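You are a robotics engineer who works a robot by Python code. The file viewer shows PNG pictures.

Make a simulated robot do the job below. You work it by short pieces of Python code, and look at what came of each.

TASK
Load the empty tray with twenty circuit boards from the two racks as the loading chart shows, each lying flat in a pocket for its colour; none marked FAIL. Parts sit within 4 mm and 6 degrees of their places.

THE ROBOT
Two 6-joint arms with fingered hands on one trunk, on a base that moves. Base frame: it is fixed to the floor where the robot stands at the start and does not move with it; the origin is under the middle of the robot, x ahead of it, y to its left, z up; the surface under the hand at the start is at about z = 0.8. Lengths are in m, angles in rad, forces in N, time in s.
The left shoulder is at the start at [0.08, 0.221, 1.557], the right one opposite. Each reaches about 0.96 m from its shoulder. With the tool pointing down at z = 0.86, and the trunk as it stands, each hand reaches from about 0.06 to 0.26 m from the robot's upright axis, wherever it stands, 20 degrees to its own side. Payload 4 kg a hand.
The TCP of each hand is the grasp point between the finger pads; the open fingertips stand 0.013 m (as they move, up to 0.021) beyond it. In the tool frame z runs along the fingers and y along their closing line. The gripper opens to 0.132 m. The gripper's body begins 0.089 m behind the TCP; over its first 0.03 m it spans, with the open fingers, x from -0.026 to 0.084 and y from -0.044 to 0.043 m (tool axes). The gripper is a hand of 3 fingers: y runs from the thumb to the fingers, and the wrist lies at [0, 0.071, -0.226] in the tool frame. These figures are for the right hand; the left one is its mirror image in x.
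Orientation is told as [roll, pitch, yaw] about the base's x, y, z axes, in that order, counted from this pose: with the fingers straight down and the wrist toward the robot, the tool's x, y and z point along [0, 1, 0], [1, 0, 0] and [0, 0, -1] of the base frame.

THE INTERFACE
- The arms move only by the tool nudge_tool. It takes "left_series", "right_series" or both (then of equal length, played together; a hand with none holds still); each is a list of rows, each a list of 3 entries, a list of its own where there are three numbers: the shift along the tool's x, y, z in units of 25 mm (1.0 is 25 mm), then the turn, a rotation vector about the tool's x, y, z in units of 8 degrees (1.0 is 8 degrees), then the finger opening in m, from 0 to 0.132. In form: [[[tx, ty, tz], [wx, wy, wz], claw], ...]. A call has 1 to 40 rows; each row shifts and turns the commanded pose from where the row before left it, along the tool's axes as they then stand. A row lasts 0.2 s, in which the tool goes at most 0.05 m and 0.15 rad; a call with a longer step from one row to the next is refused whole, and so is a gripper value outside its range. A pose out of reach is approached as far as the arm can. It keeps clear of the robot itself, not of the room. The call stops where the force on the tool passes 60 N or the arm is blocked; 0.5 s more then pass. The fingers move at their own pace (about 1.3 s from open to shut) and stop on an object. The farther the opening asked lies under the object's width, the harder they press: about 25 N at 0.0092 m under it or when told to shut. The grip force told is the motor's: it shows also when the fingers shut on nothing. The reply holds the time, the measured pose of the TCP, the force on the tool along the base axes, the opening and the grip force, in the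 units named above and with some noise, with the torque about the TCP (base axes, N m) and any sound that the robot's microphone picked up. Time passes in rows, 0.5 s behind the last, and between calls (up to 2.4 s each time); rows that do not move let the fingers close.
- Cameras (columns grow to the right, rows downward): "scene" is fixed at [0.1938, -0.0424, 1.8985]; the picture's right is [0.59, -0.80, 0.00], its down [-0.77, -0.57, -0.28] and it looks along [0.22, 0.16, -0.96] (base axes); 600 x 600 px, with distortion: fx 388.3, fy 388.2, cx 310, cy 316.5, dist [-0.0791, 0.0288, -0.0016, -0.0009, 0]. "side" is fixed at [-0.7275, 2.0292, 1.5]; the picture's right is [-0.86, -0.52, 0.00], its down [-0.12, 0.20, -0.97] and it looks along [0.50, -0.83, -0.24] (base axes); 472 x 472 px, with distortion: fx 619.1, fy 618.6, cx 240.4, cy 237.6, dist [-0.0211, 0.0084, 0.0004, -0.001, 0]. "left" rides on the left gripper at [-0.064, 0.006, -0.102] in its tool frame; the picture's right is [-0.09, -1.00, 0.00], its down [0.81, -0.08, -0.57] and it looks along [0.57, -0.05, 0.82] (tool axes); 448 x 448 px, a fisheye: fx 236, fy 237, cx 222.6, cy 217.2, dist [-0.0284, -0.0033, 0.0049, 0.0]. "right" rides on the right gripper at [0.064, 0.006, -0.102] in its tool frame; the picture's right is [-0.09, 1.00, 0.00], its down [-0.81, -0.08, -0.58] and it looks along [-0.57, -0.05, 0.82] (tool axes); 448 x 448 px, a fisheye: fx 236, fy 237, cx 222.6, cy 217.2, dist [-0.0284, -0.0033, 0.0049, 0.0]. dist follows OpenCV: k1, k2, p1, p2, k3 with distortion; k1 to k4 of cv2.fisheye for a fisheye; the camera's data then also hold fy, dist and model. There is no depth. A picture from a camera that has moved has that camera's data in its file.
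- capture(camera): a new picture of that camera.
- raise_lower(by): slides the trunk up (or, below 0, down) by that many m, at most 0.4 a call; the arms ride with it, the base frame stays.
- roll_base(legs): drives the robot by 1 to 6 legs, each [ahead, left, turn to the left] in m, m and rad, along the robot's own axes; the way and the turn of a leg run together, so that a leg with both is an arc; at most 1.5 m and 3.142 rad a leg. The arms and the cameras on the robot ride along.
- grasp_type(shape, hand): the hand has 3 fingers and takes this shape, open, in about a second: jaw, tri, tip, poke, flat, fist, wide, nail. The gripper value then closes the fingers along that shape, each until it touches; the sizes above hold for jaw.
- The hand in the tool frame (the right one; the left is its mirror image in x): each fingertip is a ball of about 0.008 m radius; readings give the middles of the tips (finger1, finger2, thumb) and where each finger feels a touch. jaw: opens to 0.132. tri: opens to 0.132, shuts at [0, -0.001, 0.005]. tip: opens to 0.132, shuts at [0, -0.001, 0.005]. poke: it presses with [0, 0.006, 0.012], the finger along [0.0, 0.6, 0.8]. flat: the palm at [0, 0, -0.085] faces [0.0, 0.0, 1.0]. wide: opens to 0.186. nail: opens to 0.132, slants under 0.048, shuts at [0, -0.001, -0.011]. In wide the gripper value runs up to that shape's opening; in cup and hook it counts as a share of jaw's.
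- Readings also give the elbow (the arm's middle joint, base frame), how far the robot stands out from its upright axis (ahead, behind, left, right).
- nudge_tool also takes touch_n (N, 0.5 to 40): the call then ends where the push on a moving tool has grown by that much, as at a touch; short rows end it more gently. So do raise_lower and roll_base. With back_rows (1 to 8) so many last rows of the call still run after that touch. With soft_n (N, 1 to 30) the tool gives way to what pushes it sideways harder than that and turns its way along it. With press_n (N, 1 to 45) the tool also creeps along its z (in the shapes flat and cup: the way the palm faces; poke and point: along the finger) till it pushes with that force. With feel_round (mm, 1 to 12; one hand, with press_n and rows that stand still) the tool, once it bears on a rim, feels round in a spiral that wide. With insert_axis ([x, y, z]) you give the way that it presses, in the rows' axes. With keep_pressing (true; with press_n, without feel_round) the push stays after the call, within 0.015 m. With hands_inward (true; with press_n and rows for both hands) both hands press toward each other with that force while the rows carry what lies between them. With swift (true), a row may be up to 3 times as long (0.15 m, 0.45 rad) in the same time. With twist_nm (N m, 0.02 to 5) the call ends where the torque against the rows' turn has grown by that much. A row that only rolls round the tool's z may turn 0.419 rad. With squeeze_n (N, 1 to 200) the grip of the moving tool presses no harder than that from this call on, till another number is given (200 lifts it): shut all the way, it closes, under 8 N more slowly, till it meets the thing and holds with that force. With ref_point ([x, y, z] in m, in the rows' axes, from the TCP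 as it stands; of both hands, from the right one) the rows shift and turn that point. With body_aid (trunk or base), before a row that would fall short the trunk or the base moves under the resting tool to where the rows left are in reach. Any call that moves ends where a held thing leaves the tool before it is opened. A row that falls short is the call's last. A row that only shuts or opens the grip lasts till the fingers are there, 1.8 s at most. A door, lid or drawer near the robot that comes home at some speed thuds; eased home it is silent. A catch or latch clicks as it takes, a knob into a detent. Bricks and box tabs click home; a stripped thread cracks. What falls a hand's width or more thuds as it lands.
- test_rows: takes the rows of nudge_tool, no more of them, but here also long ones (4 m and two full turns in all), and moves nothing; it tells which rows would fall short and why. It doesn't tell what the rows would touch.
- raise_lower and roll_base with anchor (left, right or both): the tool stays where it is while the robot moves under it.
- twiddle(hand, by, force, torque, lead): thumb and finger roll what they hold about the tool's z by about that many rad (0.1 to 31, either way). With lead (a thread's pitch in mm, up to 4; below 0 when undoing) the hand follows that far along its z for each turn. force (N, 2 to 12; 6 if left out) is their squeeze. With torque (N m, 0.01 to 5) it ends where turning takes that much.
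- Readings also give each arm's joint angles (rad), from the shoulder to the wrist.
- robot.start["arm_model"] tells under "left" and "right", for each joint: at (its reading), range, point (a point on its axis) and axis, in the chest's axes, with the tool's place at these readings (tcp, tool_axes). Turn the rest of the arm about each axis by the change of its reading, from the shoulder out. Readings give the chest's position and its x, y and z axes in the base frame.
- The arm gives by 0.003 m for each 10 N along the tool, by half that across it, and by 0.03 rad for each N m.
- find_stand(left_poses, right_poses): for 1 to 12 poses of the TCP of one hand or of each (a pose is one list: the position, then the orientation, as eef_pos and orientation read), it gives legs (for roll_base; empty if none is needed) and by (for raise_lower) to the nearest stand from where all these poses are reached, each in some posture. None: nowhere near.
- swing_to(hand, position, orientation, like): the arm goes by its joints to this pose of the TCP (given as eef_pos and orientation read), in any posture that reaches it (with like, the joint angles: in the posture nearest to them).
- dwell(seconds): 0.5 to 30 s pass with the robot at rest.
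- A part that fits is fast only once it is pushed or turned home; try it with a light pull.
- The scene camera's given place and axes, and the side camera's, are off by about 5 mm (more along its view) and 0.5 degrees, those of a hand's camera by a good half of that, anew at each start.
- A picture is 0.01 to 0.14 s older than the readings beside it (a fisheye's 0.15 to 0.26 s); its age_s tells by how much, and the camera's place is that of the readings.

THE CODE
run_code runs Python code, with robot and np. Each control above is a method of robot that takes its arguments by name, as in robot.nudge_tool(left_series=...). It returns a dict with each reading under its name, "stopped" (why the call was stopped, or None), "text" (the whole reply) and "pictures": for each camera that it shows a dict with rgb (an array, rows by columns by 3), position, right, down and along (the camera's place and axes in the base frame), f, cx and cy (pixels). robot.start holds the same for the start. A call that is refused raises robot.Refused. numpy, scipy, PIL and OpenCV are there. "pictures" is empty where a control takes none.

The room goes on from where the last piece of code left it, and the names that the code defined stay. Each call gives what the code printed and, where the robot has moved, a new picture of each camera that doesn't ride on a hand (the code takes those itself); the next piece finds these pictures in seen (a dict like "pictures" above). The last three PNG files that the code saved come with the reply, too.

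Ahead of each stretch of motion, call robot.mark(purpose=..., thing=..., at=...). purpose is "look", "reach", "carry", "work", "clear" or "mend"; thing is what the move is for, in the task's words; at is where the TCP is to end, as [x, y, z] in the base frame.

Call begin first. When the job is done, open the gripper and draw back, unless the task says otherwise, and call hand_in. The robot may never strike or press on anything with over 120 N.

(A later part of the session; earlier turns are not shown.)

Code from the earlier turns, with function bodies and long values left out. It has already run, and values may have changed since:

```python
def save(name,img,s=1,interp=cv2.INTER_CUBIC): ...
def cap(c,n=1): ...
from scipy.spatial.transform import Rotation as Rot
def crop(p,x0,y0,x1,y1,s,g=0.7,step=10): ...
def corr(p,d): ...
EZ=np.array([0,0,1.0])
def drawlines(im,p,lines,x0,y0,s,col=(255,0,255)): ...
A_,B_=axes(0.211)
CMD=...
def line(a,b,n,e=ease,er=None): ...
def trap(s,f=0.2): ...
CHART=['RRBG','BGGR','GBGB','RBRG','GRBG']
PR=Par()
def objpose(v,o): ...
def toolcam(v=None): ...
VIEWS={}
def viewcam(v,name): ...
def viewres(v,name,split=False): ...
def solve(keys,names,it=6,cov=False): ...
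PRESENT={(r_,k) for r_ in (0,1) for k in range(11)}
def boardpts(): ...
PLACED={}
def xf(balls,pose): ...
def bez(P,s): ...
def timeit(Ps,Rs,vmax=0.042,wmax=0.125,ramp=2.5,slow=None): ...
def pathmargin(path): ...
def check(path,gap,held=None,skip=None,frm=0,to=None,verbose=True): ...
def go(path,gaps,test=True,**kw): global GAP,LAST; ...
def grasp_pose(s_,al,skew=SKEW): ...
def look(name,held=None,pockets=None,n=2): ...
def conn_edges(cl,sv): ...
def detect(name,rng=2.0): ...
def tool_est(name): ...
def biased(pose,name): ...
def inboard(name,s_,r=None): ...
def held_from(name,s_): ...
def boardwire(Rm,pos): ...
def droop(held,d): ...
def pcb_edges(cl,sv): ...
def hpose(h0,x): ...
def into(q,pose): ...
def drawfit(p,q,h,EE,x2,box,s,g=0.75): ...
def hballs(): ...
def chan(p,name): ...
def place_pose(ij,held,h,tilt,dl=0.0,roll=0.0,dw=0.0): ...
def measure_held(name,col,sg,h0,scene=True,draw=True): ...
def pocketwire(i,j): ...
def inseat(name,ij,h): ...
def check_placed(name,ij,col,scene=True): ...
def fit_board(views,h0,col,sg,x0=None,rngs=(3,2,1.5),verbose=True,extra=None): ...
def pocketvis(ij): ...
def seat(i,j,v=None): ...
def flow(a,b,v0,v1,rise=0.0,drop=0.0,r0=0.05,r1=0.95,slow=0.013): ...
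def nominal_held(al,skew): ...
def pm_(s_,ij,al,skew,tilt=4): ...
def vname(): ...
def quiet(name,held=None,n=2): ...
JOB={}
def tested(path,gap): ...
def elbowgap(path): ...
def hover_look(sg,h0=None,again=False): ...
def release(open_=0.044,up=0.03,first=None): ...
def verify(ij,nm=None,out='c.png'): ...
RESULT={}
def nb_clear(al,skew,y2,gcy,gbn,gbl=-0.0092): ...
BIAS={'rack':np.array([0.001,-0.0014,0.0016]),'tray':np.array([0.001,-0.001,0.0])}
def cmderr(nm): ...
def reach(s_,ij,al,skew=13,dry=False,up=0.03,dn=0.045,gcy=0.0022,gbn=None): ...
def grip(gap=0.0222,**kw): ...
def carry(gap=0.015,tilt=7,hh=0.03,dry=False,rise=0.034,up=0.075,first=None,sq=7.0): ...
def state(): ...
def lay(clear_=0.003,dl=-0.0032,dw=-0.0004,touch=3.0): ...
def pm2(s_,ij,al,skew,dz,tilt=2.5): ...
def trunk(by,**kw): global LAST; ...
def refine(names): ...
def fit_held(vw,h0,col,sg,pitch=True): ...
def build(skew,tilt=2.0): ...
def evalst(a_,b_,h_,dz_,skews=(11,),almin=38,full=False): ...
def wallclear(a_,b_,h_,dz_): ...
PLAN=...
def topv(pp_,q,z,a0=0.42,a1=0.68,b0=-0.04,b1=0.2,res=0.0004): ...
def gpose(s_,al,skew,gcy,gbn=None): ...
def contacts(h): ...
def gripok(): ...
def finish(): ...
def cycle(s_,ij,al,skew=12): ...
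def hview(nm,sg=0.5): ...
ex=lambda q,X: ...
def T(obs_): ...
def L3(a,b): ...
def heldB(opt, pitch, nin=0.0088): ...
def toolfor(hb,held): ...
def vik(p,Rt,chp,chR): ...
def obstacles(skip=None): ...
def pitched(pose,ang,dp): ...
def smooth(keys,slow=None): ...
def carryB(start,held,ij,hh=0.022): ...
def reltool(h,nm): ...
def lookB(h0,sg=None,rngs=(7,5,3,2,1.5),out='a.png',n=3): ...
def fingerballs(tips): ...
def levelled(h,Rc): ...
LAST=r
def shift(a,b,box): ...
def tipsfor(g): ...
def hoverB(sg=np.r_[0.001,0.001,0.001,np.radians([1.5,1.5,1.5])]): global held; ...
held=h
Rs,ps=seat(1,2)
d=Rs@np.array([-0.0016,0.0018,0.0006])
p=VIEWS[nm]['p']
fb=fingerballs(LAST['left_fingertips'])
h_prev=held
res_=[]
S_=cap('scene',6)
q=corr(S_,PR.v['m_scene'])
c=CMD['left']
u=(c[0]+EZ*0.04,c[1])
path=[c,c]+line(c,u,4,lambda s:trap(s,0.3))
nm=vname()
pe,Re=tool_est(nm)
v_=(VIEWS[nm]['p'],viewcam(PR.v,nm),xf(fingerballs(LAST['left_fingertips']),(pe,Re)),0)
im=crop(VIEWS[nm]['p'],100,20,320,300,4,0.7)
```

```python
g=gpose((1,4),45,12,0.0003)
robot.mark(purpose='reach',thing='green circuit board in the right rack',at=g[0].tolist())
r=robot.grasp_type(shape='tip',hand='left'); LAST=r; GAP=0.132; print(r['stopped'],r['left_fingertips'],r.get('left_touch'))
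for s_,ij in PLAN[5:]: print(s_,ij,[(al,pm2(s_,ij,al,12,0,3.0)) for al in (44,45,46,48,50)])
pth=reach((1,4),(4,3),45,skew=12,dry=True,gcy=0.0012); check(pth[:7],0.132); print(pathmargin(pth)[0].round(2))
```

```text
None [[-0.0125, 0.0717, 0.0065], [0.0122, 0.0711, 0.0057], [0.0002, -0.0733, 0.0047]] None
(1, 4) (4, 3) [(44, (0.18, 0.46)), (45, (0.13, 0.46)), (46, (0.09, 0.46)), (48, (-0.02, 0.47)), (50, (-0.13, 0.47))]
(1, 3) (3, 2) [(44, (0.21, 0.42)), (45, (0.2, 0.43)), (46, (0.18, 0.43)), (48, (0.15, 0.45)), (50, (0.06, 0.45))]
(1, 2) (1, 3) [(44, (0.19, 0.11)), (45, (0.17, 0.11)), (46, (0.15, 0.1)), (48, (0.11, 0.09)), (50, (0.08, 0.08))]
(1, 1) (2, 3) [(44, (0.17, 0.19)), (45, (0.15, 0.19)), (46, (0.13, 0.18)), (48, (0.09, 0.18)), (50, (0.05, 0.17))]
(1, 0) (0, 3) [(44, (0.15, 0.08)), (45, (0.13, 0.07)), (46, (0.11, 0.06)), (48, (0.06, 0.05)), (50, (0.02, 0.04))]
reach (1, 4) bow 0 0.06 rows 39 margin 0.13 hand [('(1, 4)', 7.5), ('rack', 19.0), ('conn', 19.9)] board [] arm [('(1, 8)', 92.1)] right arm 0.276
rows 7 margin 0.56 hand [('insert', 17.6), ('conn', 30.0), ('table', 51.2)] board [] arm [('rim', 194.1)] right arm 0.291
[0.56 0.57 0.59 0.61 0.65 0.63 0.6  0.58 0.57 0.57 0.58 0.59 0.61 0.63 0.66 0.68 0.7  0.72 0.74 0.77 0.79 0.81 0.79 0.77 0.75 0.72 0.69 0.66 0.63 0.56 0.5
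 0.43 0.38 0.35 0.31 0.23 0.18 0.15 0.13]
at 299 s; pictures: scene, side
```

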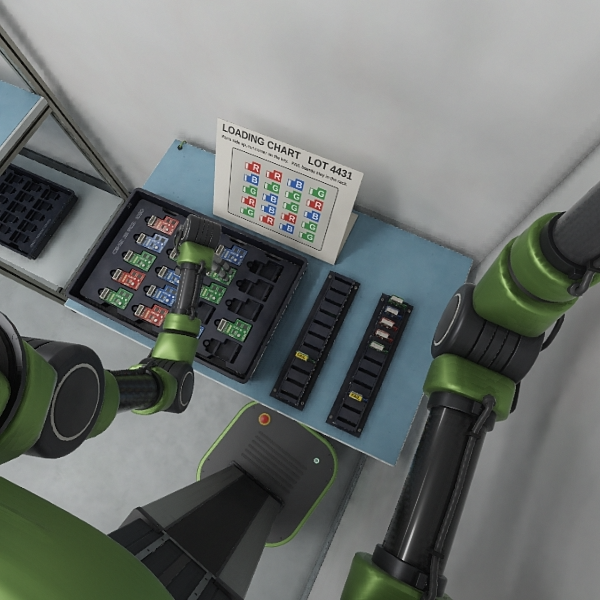

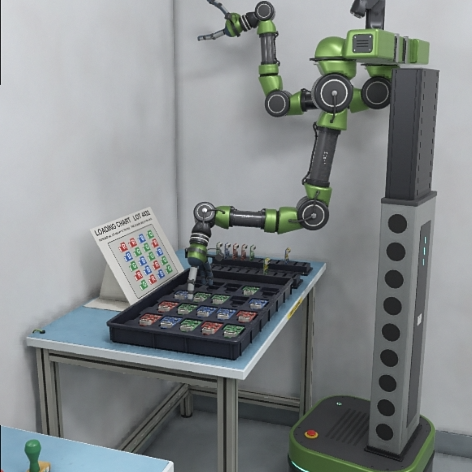

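```python
def finish():
    JOB['h']=droop(JOB['h'],np.radians(2.0 if JOB['al']<=46 else 1.2)); carry(sq=5,tilt=8,rise=0.038)
    if lay(): release(first=0.036 if JOB['ij'][0]==4 else None); return True
    return False
lay.__defaults__=(0.003,-0.0019,-0.0001,3.0)
print(cycle((1,4),(4,3),45,12))
```

```text
reach (1, 4) bow 0 0.06 rows 39 margin 0.13 hand [('(1, 4)', 7.5), ('rack', 19.0), ('conn', 19.9)] board [] arm [('(1, 8)', 92.1)] right arm 0.276
t 307.1 stopped None err mm [-4.  -1.3  0.7] mrad [-4. -1.  2.] F [0.4, -0.8, -0.2] gap 0.0464 grip 0.0 []
   L90 n 171 rms 0.35 out 0.01 vs cmd [-2.4 -1.3  3.4] [-4. -2.  0.]
   tips in board [[-7.2, 30.6, 10.9], [-24.7, 25.9, 25.9], [-5.2, -33.0, 10.2]]
t 308.9 stopped None err mm [-3.   0.7  2.8] mrad [-7. -5.  2.] F [0.6, 0.1, 0.6] gap 0.0236 grip 5.0 ['left_touch: [[-0.0104, 0.0169, 0.0057], -, [-0.0015, -0.0131, 0.0045]]']
   L91 n 140 rms 0.24 out 0.00 vs cmd [-3.2 -0.5  2.8] [-9. -4. -0.]
  sideways 0.8 mm  board shift mm [-0.2 -0.1  0.1] +- [0.5 0.1 0.2] roll/pitch/yaw [-0.2 -0.   0.2] +- [0.5 0.7 0.6] n [33] cost 0.07 []
   tips in board [[-8.9, 22.7, 6.2], [-24.3, 11.5, 22.6], [-9.7, -23.0, 9.1]]
   contacts [[-9.6, 17.1, 5.9], None, [-10.3, -14.1, 8.5]]
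carry bow 0.2 0.06 rows 24 margin 0.06 hand [('rim', 16.3), ('conn', 23.2), ('insert', 23.9)] board [('rim', 12.1), ('rimR', 13.3), ('insert', 14.2)] arm [('(1, 8)', 92.3)] right arm 0.234
Traceback (most recent call last):
  File "code134", line 6, in <module>
    print(cycle((1,4),(4,3),45,12))
          ~~~~~^^^^^^^^^^^^^^^^^^^
  File "code103", line 10, in cycle
    return finish()
  File "code134", line 2, in finish
    JOB['h']=droop(JOB['h'],np.radians(2.0 if JOB['al']<=46 else 1.2)); carry(sq=5,tilt=8,rise=0.038)
                                                                        ~~~~~^^^^^^^^^^^^^^^^^^^^^^^^
  File "code64", line 18, in carry
    assert ok
           ^^
AssertionError
at 309 s; pictures: scene, side, b.png
```

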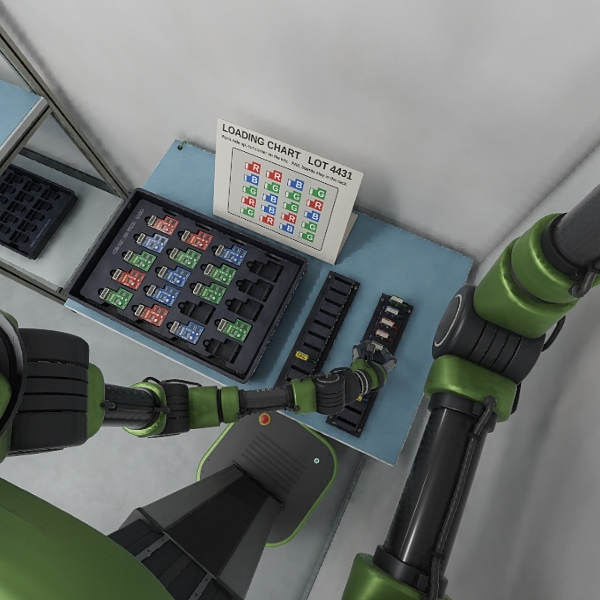

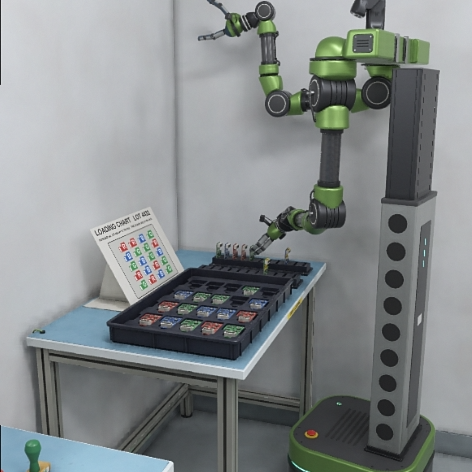

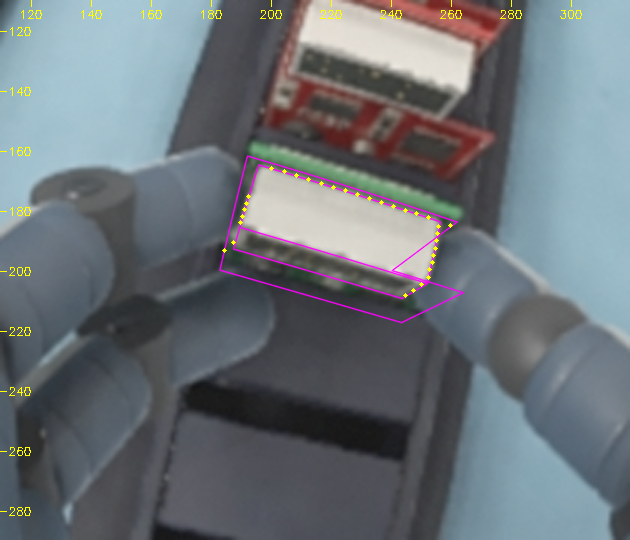

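```python
h=JOB['h']
def diag(ij,bows=(0,0.1,0.2,0.3),v0a=(0,0.05),exs=(0.06,)):
    hv=place_pose(ij,h,0.03,np.radians(8),dl=-0.003); hv=(hv[0]-BIAS['tray'],hv[1]); out={}
    for bow in bows:
      for va in v0a:
        for ex in exs:
            path=flow(CMD['left'],hv,EZ*(0.075+ex)+A_*va,EZ*(0.035+ex*0.3)-B_*0.06+A_*bow,rise=0.038,r0=0.02,r1=0.93,slow=0.013)
            c=check(path,0.026,droop(h,np.radians(-4)),frm=5,verbose=False); c3=check(path,0.026,droop(h,np.radians(6)),frm=7,verbose=False)
            print(ij,bow,va,ex,len(path),np.round(c,3),round(c3[2],3),'elbow %.3f'%elbowgap(path),tested(path,0.015)[1][:110]); out[bow,va,ex]=path
    return out
o43=diag((4,3)); o03=diag((0,3),bows=(0,),v0a=(0,))
print(elbowgap([CMD['left']]),elbowgap(o43[0,0,0.06][-1:]),[round(elbowgap([x]),3) for x in o43[0.2,0,0.06]])
```

```text
(4, 3) 0 0 0.06 23 [-0.143  0.016  0.014  0.092] 0.004 elbow 0.043 left hand would fall short: row 10, 11, 18, 19, 20, 21, 22, 23 (row 10: joint 6 at its end (1 is at the should
(4, 3) 0 0.05 0.06 23 [-0.066  0.016  0.009  0.092] 0.001 elbow 0.048 left hand would fall short: row 11, 17, 18, 19, 20, 21, 22, 23 (row 11: joint 6 at its end (1 is at the should
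(4, 3) 0.1 0 0.06 23 [-0.027  0.016  0.006  0.092] 0.006 elbow 0.080 left hand would fall short: row 17, 18, 19, 20, 21, 22, 23 (row 17: the arm would meet the robot's body; short
(4, 3) 0.1 0.05 0.06 23 [0.029 0.016 0.012 0.092] 0.007 elbow 0.086 left hand would fall short: row 17, 18, 19, 20, 21, 22, 23 (row 17: the arm would meet the robot's body; short
(4, 3) 0.2 0 0.06 24 [0.058 0.016 0.017 0.092] 0.007 elbow 0.117 every row is in reach
(4, 3) 0.2 0.05 0.06 24 [0.095 0.016 0.006 0.092] 0.007 elbow 0.121 every row is in reach
(4, 3) 0.3 0 0.06 24 [0.113 0.016 0.016 0.092] 0.006 elbow 0.129 every row is in reach
(4, 3) 0.3 0.05 0.06 25 [0.109 0.016 0.001 0.092] 0.006 elbow 0.129 every row is in reach
(0, 3) 0 0 0.06 23 [0.016 0.024 0.016 0.092] 0.006 elbow 0.200 every row is in reach
0.21780265543293859 0.13023345127439487 [np.float64(0.218), np.float64(0.218), np.float64(0.217), np.float64(0.217), np.float64(0.217), np.float64(0.216), np.float64(0.215), np.float64(0.214), np.float64(0.211), np.float64(0.207), np.float64(0.201), np.float64(0.194), np.float64(0.184), np.float64(0.174), np.float64(0.161), np.float64(0.148), np.float64(0.136), np.float64(0.126), np.float64(0.119), np.float64(0.117), np.float64(0.12), np.float64(0.125), np.float64(0.129), np.float64(0.13)]
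at 309 s; pictures: scene, side
```

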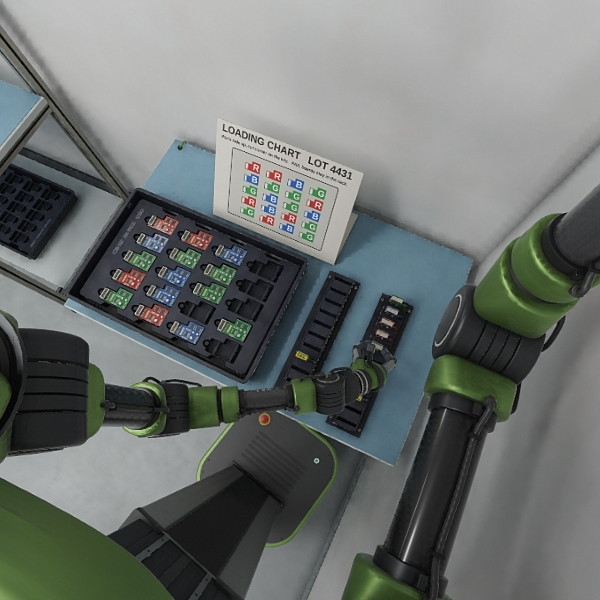

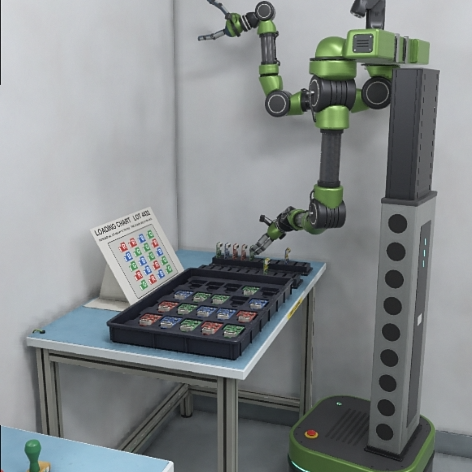

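```python
JOB['ij']=(0,3); assert CHART[0][3]==JOB['col']
tg=place_pose((0,3),JOB['h'],0.008,np.radians(8)); print(pathmargin([tg]),pathmargin(o03[0,0,0.06])[0].round(2))
carry(sq=5,tilt=8,rise=0.038)
if lay(): release()
```

```text
(array([0.1373]), array([[ 0.6844,  0.1761,  0.    ,  1.2144,  0.8375, -1.0828,  2.8647]])) [0.16 0.2  0.24 0.29 0.28 0.25 0.22 0.19 0.17 0.15 0.15 0.14 0.14 0.13 0.12 0.11 0.09 0.07 0.05 0.03 0.02 0.04 0.07]
carry bow 0 0.06 rows 23 margin 0.02 hand [('insert', 23.9), ('rim', 26.3), ('conn', 50.5)] board [('(1, 3)', 12.1), ('rim', 12.2), ('rimR', 12.9)] arm [('(1, 8)', 92.4)] right arm 0.234
t 314.1 stopped None err mm [-2.8  0.6 -1.6] mrad [-2. -3.  0.] F [-0.1, -0.2, -0.8] gap 0.0236 grip 4.5 ['left_touch: [[-0.0097, 0.0168, 0.0054], -, [-0.0023, -0.0126, 0.0045]]']
   L92 n 178 rms 0.59 out 0.01 vs cmd [-2.3 -0.5 -1. ] [-7. -1.  4.]
  sideways 1.5 mm wide end hidden (score 4)  board shift mm [-0.1 -0.   0. ] +- [0.5 0.1 0.2] roll/pitch/yaw [-0.3  0.2  0. ] +- [0.4 0.5 0.8] n [48, 25] cost 0.33 [ 0.1 -0.7]
  in seat frame: roll/pitch/yaw [-1.2 -7.4  0.1] pinch off [-3.   4.2 28.4] wide end off [-1.5  3.8 18.9] tips z over insert [30.6 46.6 33.4]
lay h 8.6 tilt 8.5 rows 5 margin 0.06 hand [('insert', 3.8), ('rim', 8.4), ('conn', 33.4)] board [] arm [('conn', 133.2)] right arm 0.291
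t 315.6 stopped None err mm [-1.9  0.4 -0.4] mrad [ 2. -2. -1.] F [-0.2, 0.1, 0.4] gap 0.0234 grip 5.0 ['left_touch: [[-0.0097, 0.0162, 0.0053], -, [-0.0018, -0.0136, 0.0044]]']
   L93 n 145 rms 0.46 out 0.00 vs cmd [-0.9 -0.1  0.9] [ 1. -1.  5.]
  sideways 0.0 mm wide end hidden (score -2)  board shift mm [-0.1 -0.   0.1] +- [0.4 0.1 0.1] roll/pitch/yaw [0.1 0.1 0.2] +- [0.4 0.5 0.8] n [38, 24] cost 0.17 [ 0.2 -0.5]
  in seat frame: roll/pitch/yaw [ 0.4 -8.8  0.3] pinch off [-1.9 -1.8 10.5] wide end off [ 0.  -2.1 -0.9] tips z over insert [13.  28.3 14.9]
GOOD
t 318.0 stopped None err mm [-1.2 -0.2 -0.7] mrad [ 4. -1. -1.] F [0.1, 0.3, 0.1] gap 0.044 grip 0.0 []
   L94 n 191 rms 0.49 out 0.01 vs cmd [-0.5 -0.  -1.2] [-0. -1.  3.]
  board shift mm [-0.3 -2.  -0.8] +- [0.4 0.1 0.3] roll/pitch/yaw [0.  0.3 0.4] +- [0.4 0.2 0.2] n [79, 25] cost 0.12 [ 0.1 -0.1]
at 318 s; pictures: scene, side, a.png, c.png
```

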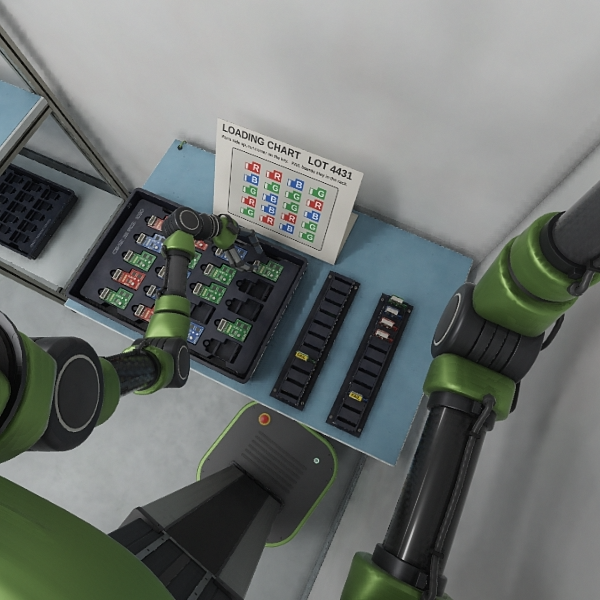

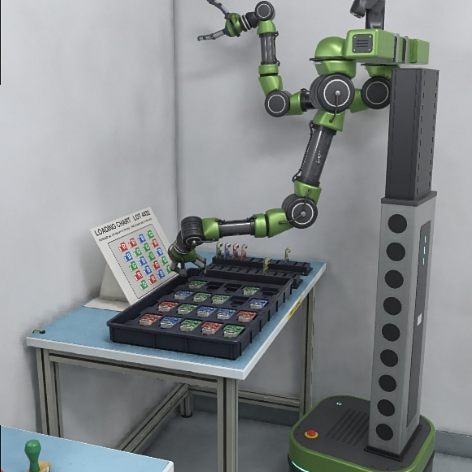

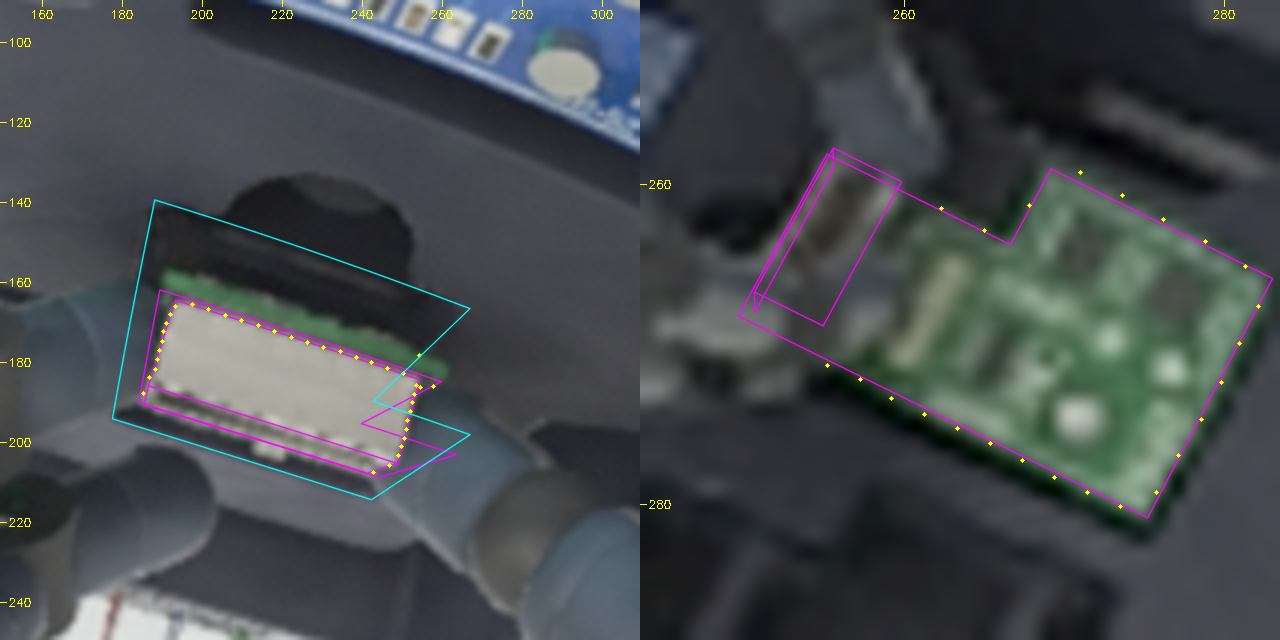

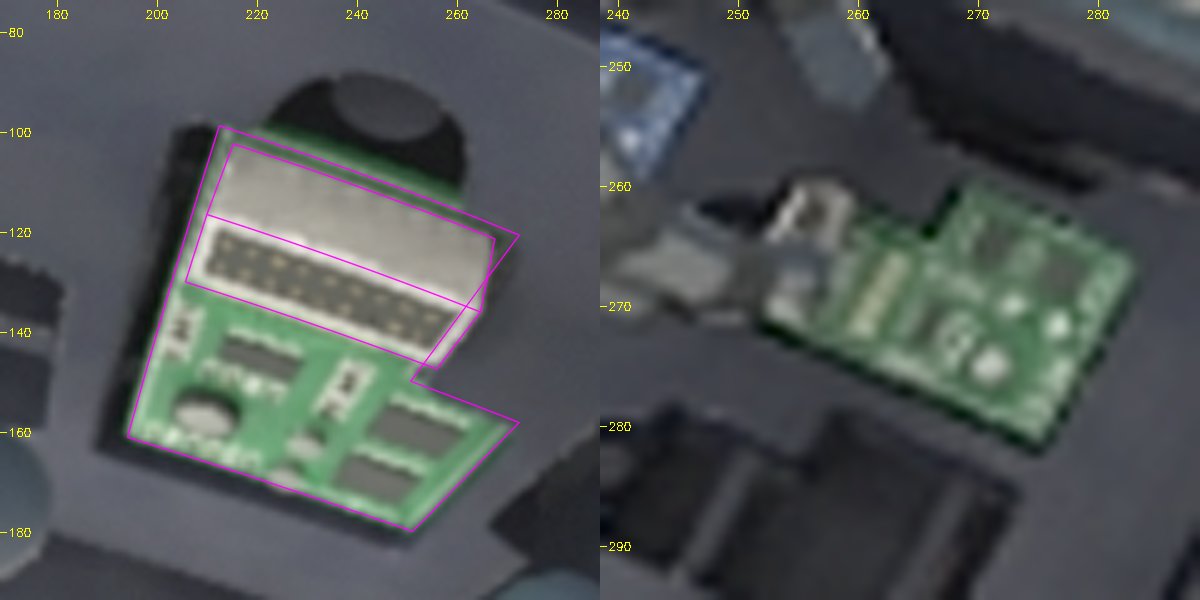

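```python
lay.__defaults__=(0.003,-0.0019,0.0003,3.0); print(BIAS)
print(cycle((1,3),(3,2),48,12))
```

```text
{'rack': array([-0.0009, -0.0006,  0.0019]), 'tray': array([-0.0005, -0.0001, -0.    ])}
reach (1, 3) bow 0 0 rows 22 margin 0.03 hand [('(1, 3)', 7.0), ('rack', 17.3), ('rim', 20.0)] board [] arm [('(1, 8)', 80.6)] right arm 0.285
t 322.7 stopped None err mm [-2.1 -0.8  1.1] mrad [0. 1. 1.] F [0.2, 0.3, -1.2] gap 0.0456 grip 0.1 []
   L95 n 142 rms 0.22 out 0.01 vs cmd [-2.  -1.9  3.4] [-3.  2.  0.]
   tips in board [[-8.2, 29.8, 8.5], [-25.0, 24.3, 24.0], [-5.9, -34.7, 7.3]]
t 324.7 stopped None err mm [-1.1 -2.8  0.9] mrad [-1. -3.  3.] F [-0.1, 0.1, -0.1] gap 0.0248 grip 5.1 ['left_touch: [[-0.0098, 0.0173, 0.0051], -, [-0.0023, -0.0131, 0.0041]]']
   L96 n 127 rms 0.23 out 0.00 vs cmd [-2.2 -2.4  1.2] [ 2. -2. -0.]
  sideways -0.2 mm  board shift mm [-0.2 -0.1 -0.1] +- [0.4 0.1 0.2] roll/pitch/yaw [-0.5  0.2  0.4] +- [0.4 0.7 0.4] n [52] cost 0.48 []
   tips in board [[-9.8, 21.5, 7.0], [-25.3, 10.1, 22.2], [-12.5, -22.2, 7.5]]
   contacts [[-11.0, 16.0, 6.4], None, [-11.2, -15.3, 7.9]]
carry bow 0.1 0.03 rows 23 margin 0.14 hand [('insert', 24.8), ('conn', 25.6), ('(1, 2)', 56.0)] board [('insert', 14.8), ('(1, 2)', 19.7), ('rim', 20.2)] arm [('(1, 8)', 79.0)] right arm 0.256
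t 329.8 stopped None err mm [-1.6  0.7 -2.5] mrad [-1. -3.  4.] F [-0.2, -0.7, -0.6] gap 0.0243 grip 5.0 ['left_touch: [[-0.0099, 0.0171, 0.0055], -, [-0.002, -0.0134, 0.0036]]']
   L97 n 212 rms 0.49 out 0.06 vs cmd [ 0.7  0.2 -1.5] [-3. -7.  6.]
  sideways 0.8 mm droop 0.0 (score 24)  board shift mm [-0.1  0.   0.1] +- [0.4 0.1 0.2] roll/pitch/yaw [-0.1 -0.1 -0.2] +- [0.4 0.2 0.6] n [48, 26] cost 0.19 [-0.4 -0.3]
  in seat frame: roll/pitch/yaw [-1.3 -7.9  0.1] pinch off [-3.2 -0.6 28.1] wide end off [-1.6 -1.  18. ] tips z over insert [31.2 45.9 32. ]
lay h 8.8 tilt 8.7 rows 5 margin 0.44 hand [('insert', 4.9), ('conn', 16.9), ('table', 38.5)] board [] arm [('rim', 135.3)] right arm 0.291
t 331.5 stopped None err mm [-0.8  0.8 -3.5] mrad [-1. -4.  3.] F [-0.6, -1.0, -0.1] gap 0.0243 grip 4.8 ['left_touch: [[-0.0107, 0.0171, 0.005], -, [-0.0016, -0.0135, 0.0037]]']
   L98 n 186 rms 0.43 out 0.01 vs cmd [ 0.3  0.7 -1.7] [-4. -5.  4.]
  sideways 0.2 mm droop -0.5 (score 37)  board shift mm [-0.2 -0.   0. ] +- [0.4 0.1 0.2] roll/pitch/yaw [ 0.4 -0.1  0.1] +- [0.4 0.2 0.4] n [51, 25] cost 0.11 [-0.4 -0.7]
  in seat frame: roll/pitch/yaw [ 0.2 -8.  -0.1] pinch off [-1.3  0.5  8.6] wide end off [ 0.4  0.6 -1.8] tips z over insert [12.2 26.3 11.8]
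GOOD
t 333.7 stopped None err mm [-2.7  2.  -1.5] mrad [-1. -4.  3.] F [-0.2, -0.4, 0.6] gap 0.0432 grip 0.0 []
   L99 n 259 rms 0.44 out 0.04 vs cmd [-2.1  1.1 -1.1] [-4. -5.  4.]
  board shift mm [ 0.9  1.  -0.7] +- [0.4 0.1 0.3] roll/pitch/yaw [-0.1  0.2  0.9] +- [0.5 0.2 0.2] n [73, 23] cost 0.36 [-0.  -0.2]
True
at 334 s; pictures: scene, side, b.png, a.png, c.png
```

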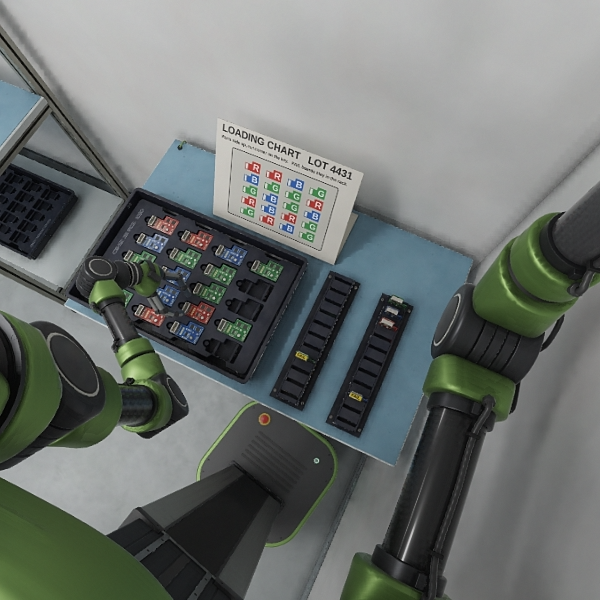

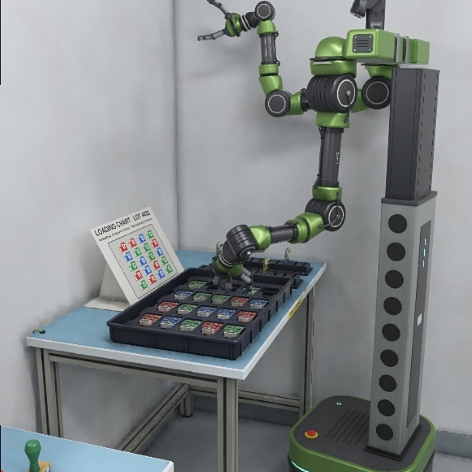

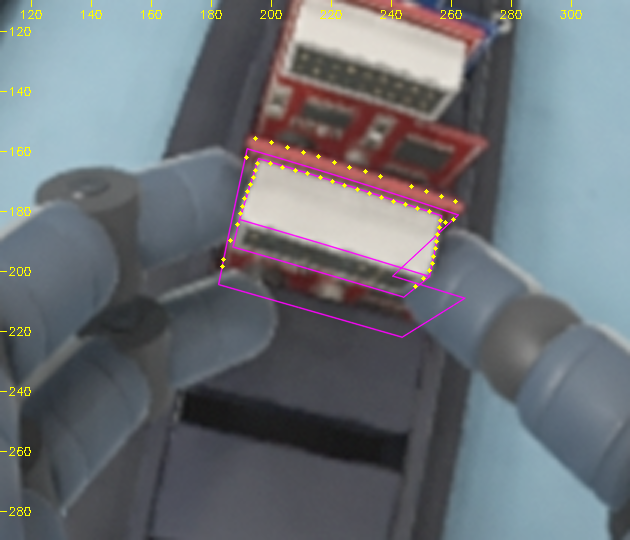

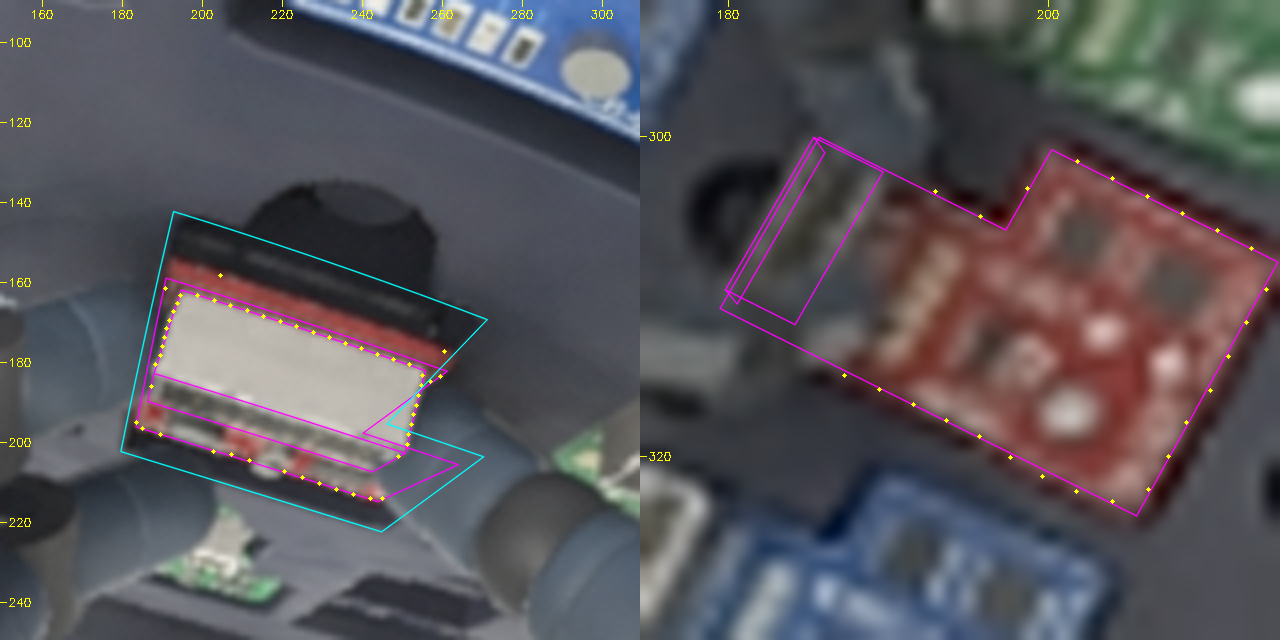

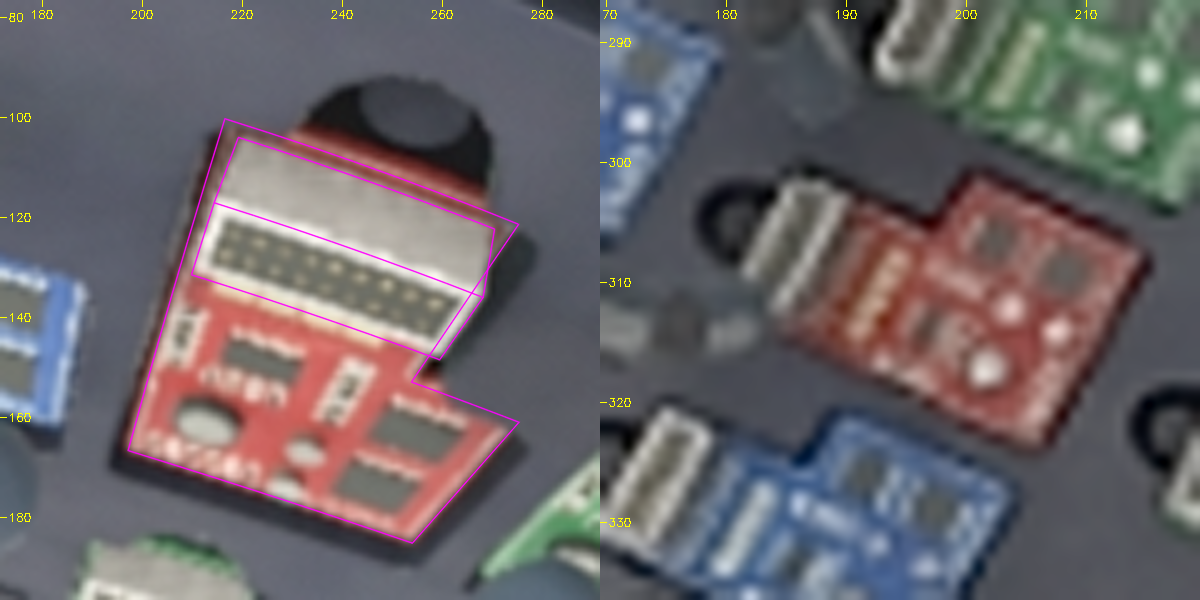

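```python
lay.__defaults__=(0.003,-0.0019,0.0001,3.0)
print(cycle((1,2),(1,3),48,12))
```

```text
reach (1, 2) bow 0.06 0 rows 22 margin 0.10 hand [('(1, 2)', 6.5), ('rack', 17.0), ('(1, 1)', 25.1)] board [] arm [('(1, 8)', 82.3)] right arm 0.286
t 338.5 stopped None err mm [-3.4  0.1  0.8] mrad [-4. -3.  1.] F [-0.3, 0.6, -0.2] gap 0.0443 grip 0.0 []
   L100 n 107 rms 0.19 out 0.00 vs cmd [-2.8 -1.7  4. ] [-4. -1. -1.]
   tips in board [[-8.2, 30.8, 7.9], [-25.7, 25.7, 24.1], [-6.4, -33.3, 7.4]]
t 340.1 stopped None err mm [-3.7 -0.5  0.4] mrad [-6. -2.  0.] F [0.4, -0.8, 0.9] gap 0.0247 grip 4.7 ['left_touch: [[-0.0112, 0.0148, 0.0058], -, [-0.0016, -0.0147, 0.0039]]']
   L101 n 75 rms 0.19 out 0.00 vs cmd [-2.8 -0.9  2. ] [-9. -2. -2.]
  sideways 0.5 mm  board shift mm [-0.2 -0.  -0.1] +- [0.5 0.1 0.2] roll/pitch/yaw [-0.3 -0.4  0. ] +- [0.4 0.5 0.4] n [48] cost 0.38 []
   tips in board [[-9.7, 21.0, 6.5], [-26.4, 12.3, 21.0], [-11.4, -23.0, 8.0]]
   contacts [[-10.0, 15.1, 4.1], None, [-11.0, -15.8, 7.7]]
carry bow 0 0.06 rows 23 margin 0.03 hand [('insert', 25.1), ('conn', 28.3), ('rim', 53.5)] board [('rim', 13.2), ('rimR', 14.0), ('insert', 15.3)] arm [('(1, 8)', 81.0)] right arm 0.234
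t 345.3 stopped None err mm [-1.4 -0.9 -2.3] mrad [-2. -6. -2.] F [-0.3, 0.2, 0.1] gap 0.0252 grip 5.1 ['left_touch: [[-0.0099, 0.0153, 0.0047], -, [-0.0019, -0.0147, 0.0037]]']
   L102 n 209 rms 0.66 out 0.01 vs cmd [-0.2  0.3 -1.4] [-4. -8.  2.]
  sideways 0.2 mm droop -1.0 (score 38)  board shift mm [-0.4 -0.1 -0. ] +- [0.4 0.1 0.2] roll/pitch/yaw [ 0.4 -0.3  0.1] +- [0.4 0.2 0.4] n [50, 25] cost 0.14 [ 0.  -0.4]
  in seat frame: roll/pitch/yaw [-1.8 -6.7  0.1] pinch off [-2.8  0.4 29.4] wide end off [-1.5 -0.1 20.7] tips z over insert [31.3 46.5 33.5]
lay h 8.8 tilt 8.7 rows 5 margin 0.06 hand [('insert', 4.0), ('conn', 16.3), ('table', 37.6)] board [] arm [('conn', 143.6)] right arm 0.291
t 346.8 stopped None err mm [-2.1  0.9 -1. ] mrad [-0. -4. -2.] F [-1.0, 0.5, -1.4] gap 0.0252 grip 5.2 ['left_touch: [[-0.01, 0.0162, 0.0049], -, [-0.0019, -0.0149, 0.0047]]']
   L103 n 180 rms 0.63 out 0.01 vs cmd [-1.6  0.2  0. ] [-4. -3.  1.]
  sideways 0.0 mm droop 0.0 (score 28)  board shift mm [-0.1 -0.   0.1] +- [0.4 0.1 0.2] roll/pitch/yaw [ 0.1 -0.2  0. ] +- [0.4 0.2 0.4] n [49, 25] cost 0.10 [-0.2 -0.5]
  in seat frame: roll/pitch/yaw [ 0.3 -9.  -0. ] pinch off [-1.8  1.5 10.1] wide end off [ 0.1  1.6 -1.4] tips z over insert [12.8 26.9 13.3]
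GOOD
t 349.0 stopped None err mm [-1.2 -0.2 -1.4] mrad [ 1. -4. -2.] F [-0.5, -0.2, -0.4] gap 0.0431 grip 0.0 []
   L104 n 250 rms 0.64 out 0.02 vs cmd [-0.7 -0.2 -0.9] [-3. -4.  1.]
  board shift mm [ 0.6  1.2 -1. ] +- [0.4 0.1 0.3] roll/pitch/yaw [-0.5  0.4  0.6] +- [0.5 0.2 0.2] n [73, 15] cost 0.17 [ 0.  -0.1]
True
at 349 s; pictures: scene, side, b.png, a.png, c.png
```

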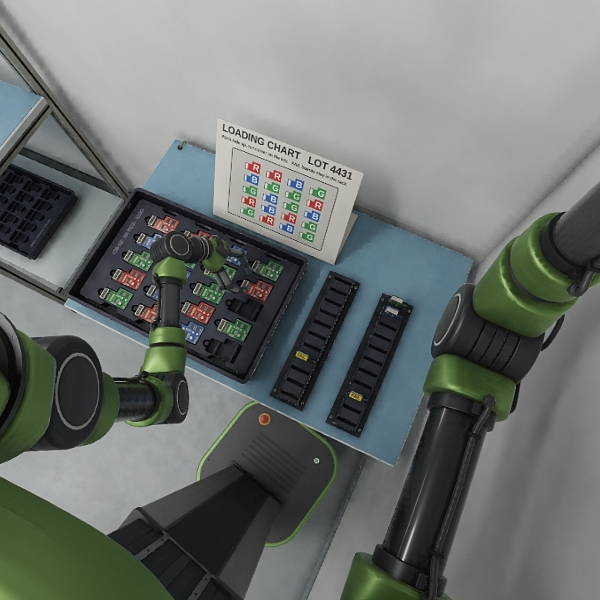

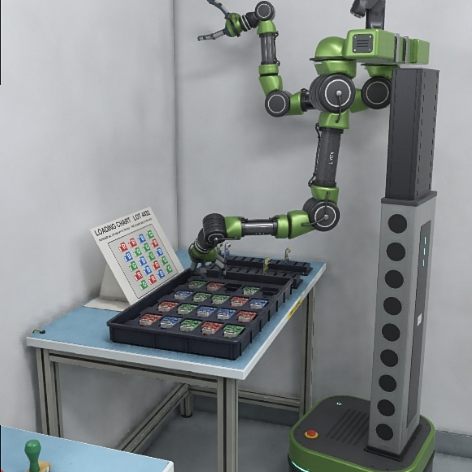

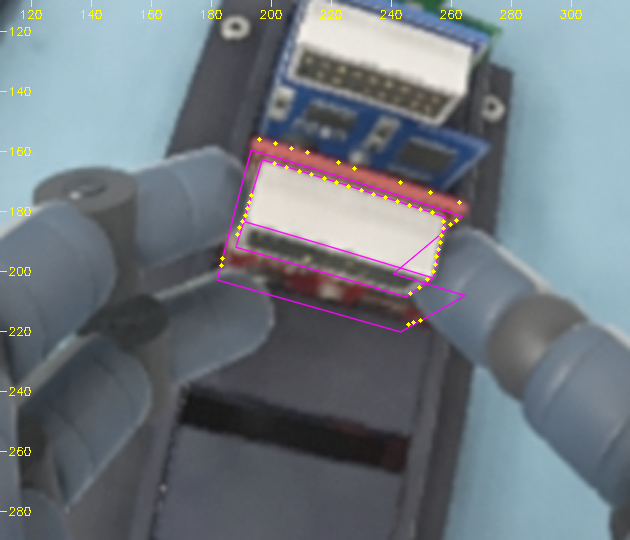

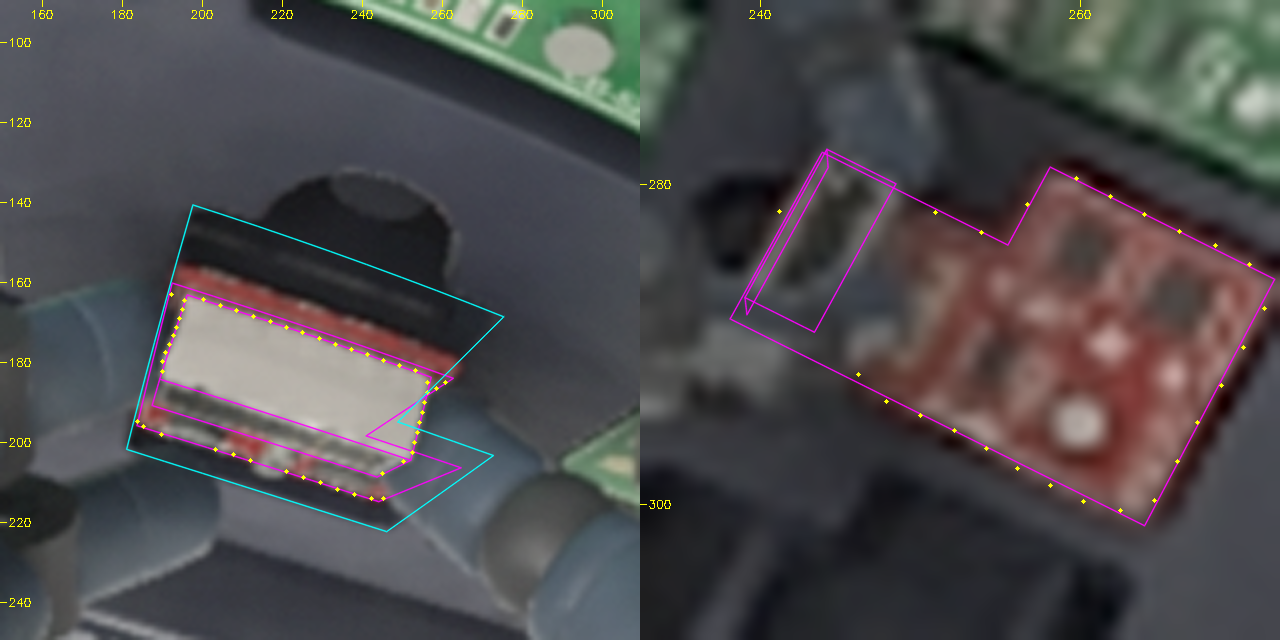

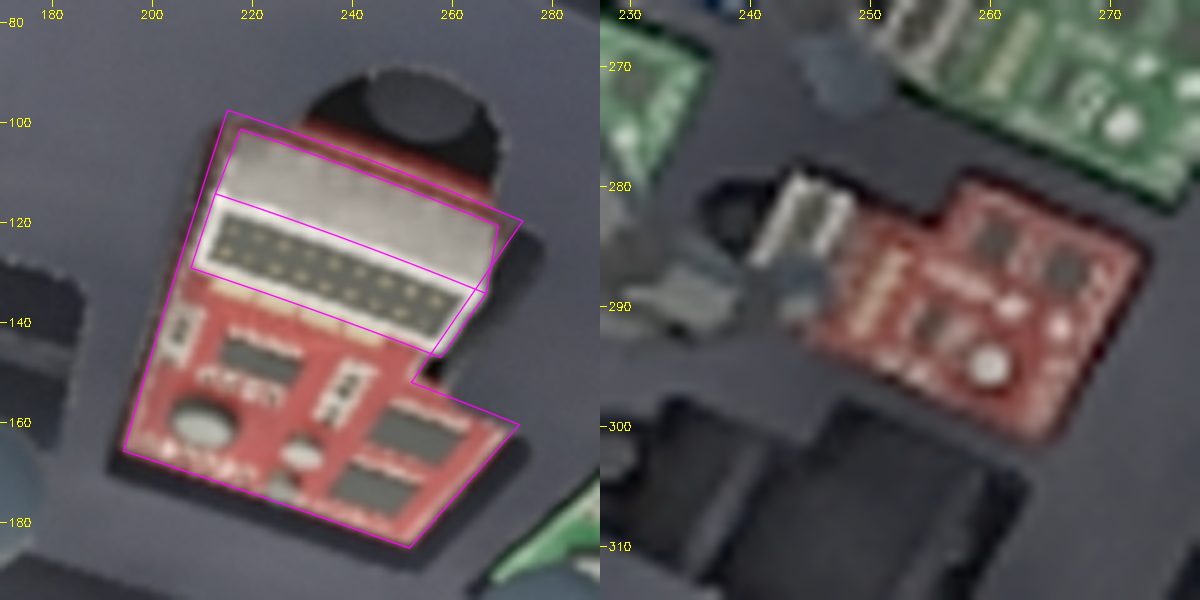

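```python
def quiet(name,held=None,n=2):
    p=look(name,held=held,n=n); VIEWS[name]['usetips']=False
    for rng_ in (7,4,2): detect(name,rng_); solve(['v_'+name],[name],3)
    o=viewres(PR.v,name,True); a=np.concatenate([x for k,x in o.items() if k!='pts' and len(x)]); pe,Re=tool_est(name)
    print('  ',name,'n',len(a),'rms %.2f'%(np.median(np.abs(a))*1.48),'out %.2f'%np.mean(np.abs(a)>2),'vs cmd',((pe-CMD['left'][0])*1000).round(1),(Rot.from_matrix(Re@CMD['left'][1].T).as_rotvec()*1000).round(0))
    assert np.median(np.abs(a))*1.48<0.9 and len(a)>25, 'poor fit'
    return p
def grip(gap=0.015,**kw):
    s_=JOB['s']; g=biased(gpose(s_,JOB['al'],JOB['skew'],JOB['gcy'],JOB['gbn']),JOB['v']); d=g[0]-CMD['left'][0]; assert np.linalg.norm(d)<0.007
    r=go([g,g,g],[0.040,0.033,gap],test=False,**kw); assert not r['stopped']
    nm=vname(); p=quiet(nm); PRESENT.discard(s_)
    h0=held_from(nm,s_); vw=[(p,toolcam(),fingerballs(LAST['left_fingertips']),0)]
    h,x,EE,sd=fit_held(vw,h0,JOB['col'],np.r_[0.001,0.0015,0.001,np.radians([1.5,0.7,1.5])],pitch=False)
    tb_=(np.array(LAST['left_fingertips'])-h[1])@h[0]*1000; print('   tips in board',tb_.round(1).tolist())
    save('b.png',drawfit(p,vw[0][1],h,EE[0],x[6:8],np.array([110,110,320,290]),3))
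    h=hpose(h,np.r_[0,-0.0003*np.degrees(x[5]),0,0,0,-0.65*x[5]]); JOB['h']=droop(h,np.radians(4))
    t=r.get('left_touch'); assert t is not None and t[0] is not None and t[2] is not None
    assert 3<tb_[0,2]<12 and 3<tb_[2,2]<12.5 and -15<tb_[0,0]<-3.5 and -15<tb_[2,0]<-3.5
BIAS['rack']=np.array([-0.0022,-0.001,0.003])
print(cycle((1,1),(2,3),48,12))
```

```text
reach (1, 1) bow 0 0 rows 22 margin 0.03 hand [('(1, 1)', 6.2), ('rack', 16.3), ('(1, 0)', 24.3)] board [] arm [('(1, 8)', 93.0)] right arm 0.281
t 353.8 stopped None err mm [-0.7  0.6  1.7] mrad [-2. -2. -3.] F [0.7, -0.4, -0.1] gap 0.0451 grip 0.1 []
   L105 n 76 rms 0.31 out 0.00 vs cmd [ 0.  -0.4  3.3] [-4. -1. -2.]
   tips in board [[-9.7, 30.9, 4.0], [-26.4, 26.5, 19.9], [-7.1, -32.2, 4.5]]
t 355.8 stopped None err mm [ 0.4 -0.   2.1] mrad [-8. -4. -2.] F [-0.4, -0.3, -0.2] gap 0.0245 grip 5.8 ['left_touch: [[-0.0105, 0.0157, 0.0069], -, [-0.0022, -0.0139, 0.0035]]']
   L106 n 65 rms 1.21 out 0.05 vs cmd [-1.6 -0.   4.8] [-7. -5. -3.]
Traceback (most recent call last):
  File "code139", line 20, in <module>
    print(cycle((1,1),(2,3),48,12))
          ~~~~~^^^^^^^^^^^^^^^^^^^
  File "code103", line 8, in cycle
    reach(s_,ij,al,skew=skew,gcy=0.0012); grip(0.015,squeeze_n=5)
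                                          ~~~~^^^^^^^^^^^^^^^^^^^
  File "code139", line 11, in grip
    nm=vname(); p=quiet(nm); PRESENT.discard(s_)
                  ~~~~~^^^^
  File "code139", line 6, in quiet
    assert np.median(np.abs(a))*1.48<0.9 and len(a)>25, 'poor fit'
           ^^^^^^^^^^^^^^^^^^^^^^^^^^^^^^^^^^^^^^^^^^^
AssertionError: poor fit
at 356 s; pictures: scene, side
```

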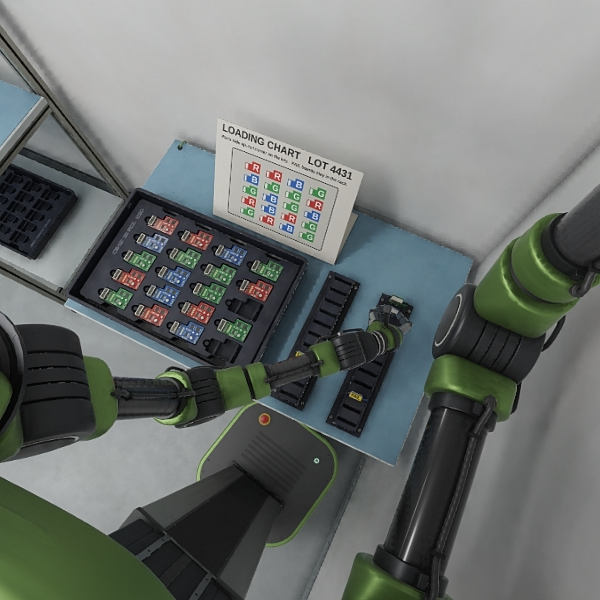

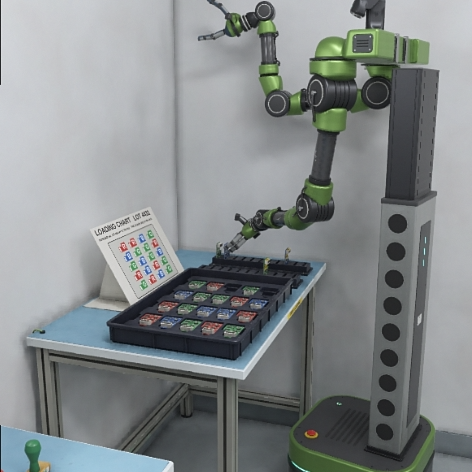

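```python
def gripfit():
    s_=JOB['s']; PRESENT.discard(s_); p=cap('left',3); vw=[(p,toolcam(),fingerballs(LAST['left_fingertips']),0)]
    Rg=nominal_held(JOB['al'],JOB['skew']); g=gpose(s_,JOB['al'],JOB['skew'],JOB['gcy']); Rb,pb=objpose(PR.v,('b',)+s_); h0=(g[1].T@Rb,g[1].T@(pb-g[0]))
    h,x,EE,sd=fit_board(vw,h0,JOB['col'],np.r_[0.002,0.002,0.002,np.radians([1.5,0.7,1.5])],rngs=(7,5,3,2,1.5))
    tb_=(np.array(LAST['left_fingertips'])-h[1])@h[0]*1000; c=contacts(h); print('   tips in board',tb_.round(1).tolist(),'contacts',c)
    save('b.png',drawfit(p,vw[0][1],h,EE[0],x[6:8],np.array([130,90,310,260]),5))
    h=hpose(h,np.r_[0,-0.0003*np.degrees(x[5]),0,0,0,-0.65*x[5]]); JOB['h']=droop(h,np.radians(4))
    return c[2][0]>-12.6 and c[2][2]<9.0 and c[0][0]>-12.6 and max(c[0][0],c[2][0])<-5.5
print(gripfit())
```

```text
board shift mm [ 0.8  0.  -1.1] +- [0.4 0.1 0.2] roll/pitch/yaw [-1.3 -0.   0.2] +- [0.5 0.6 0.4] n [46] cost 0.32 []
   tips in board [[-9.3, 20.8, 6.4], [-23.8, 9.7, 22.3], [-10.7, -22.7, 8.5]] contacts [[-10.1, 15.0, 5.5], None, [-9.4, -15.7, 8.6]]
True
at 356 s; pictures: b.png
```

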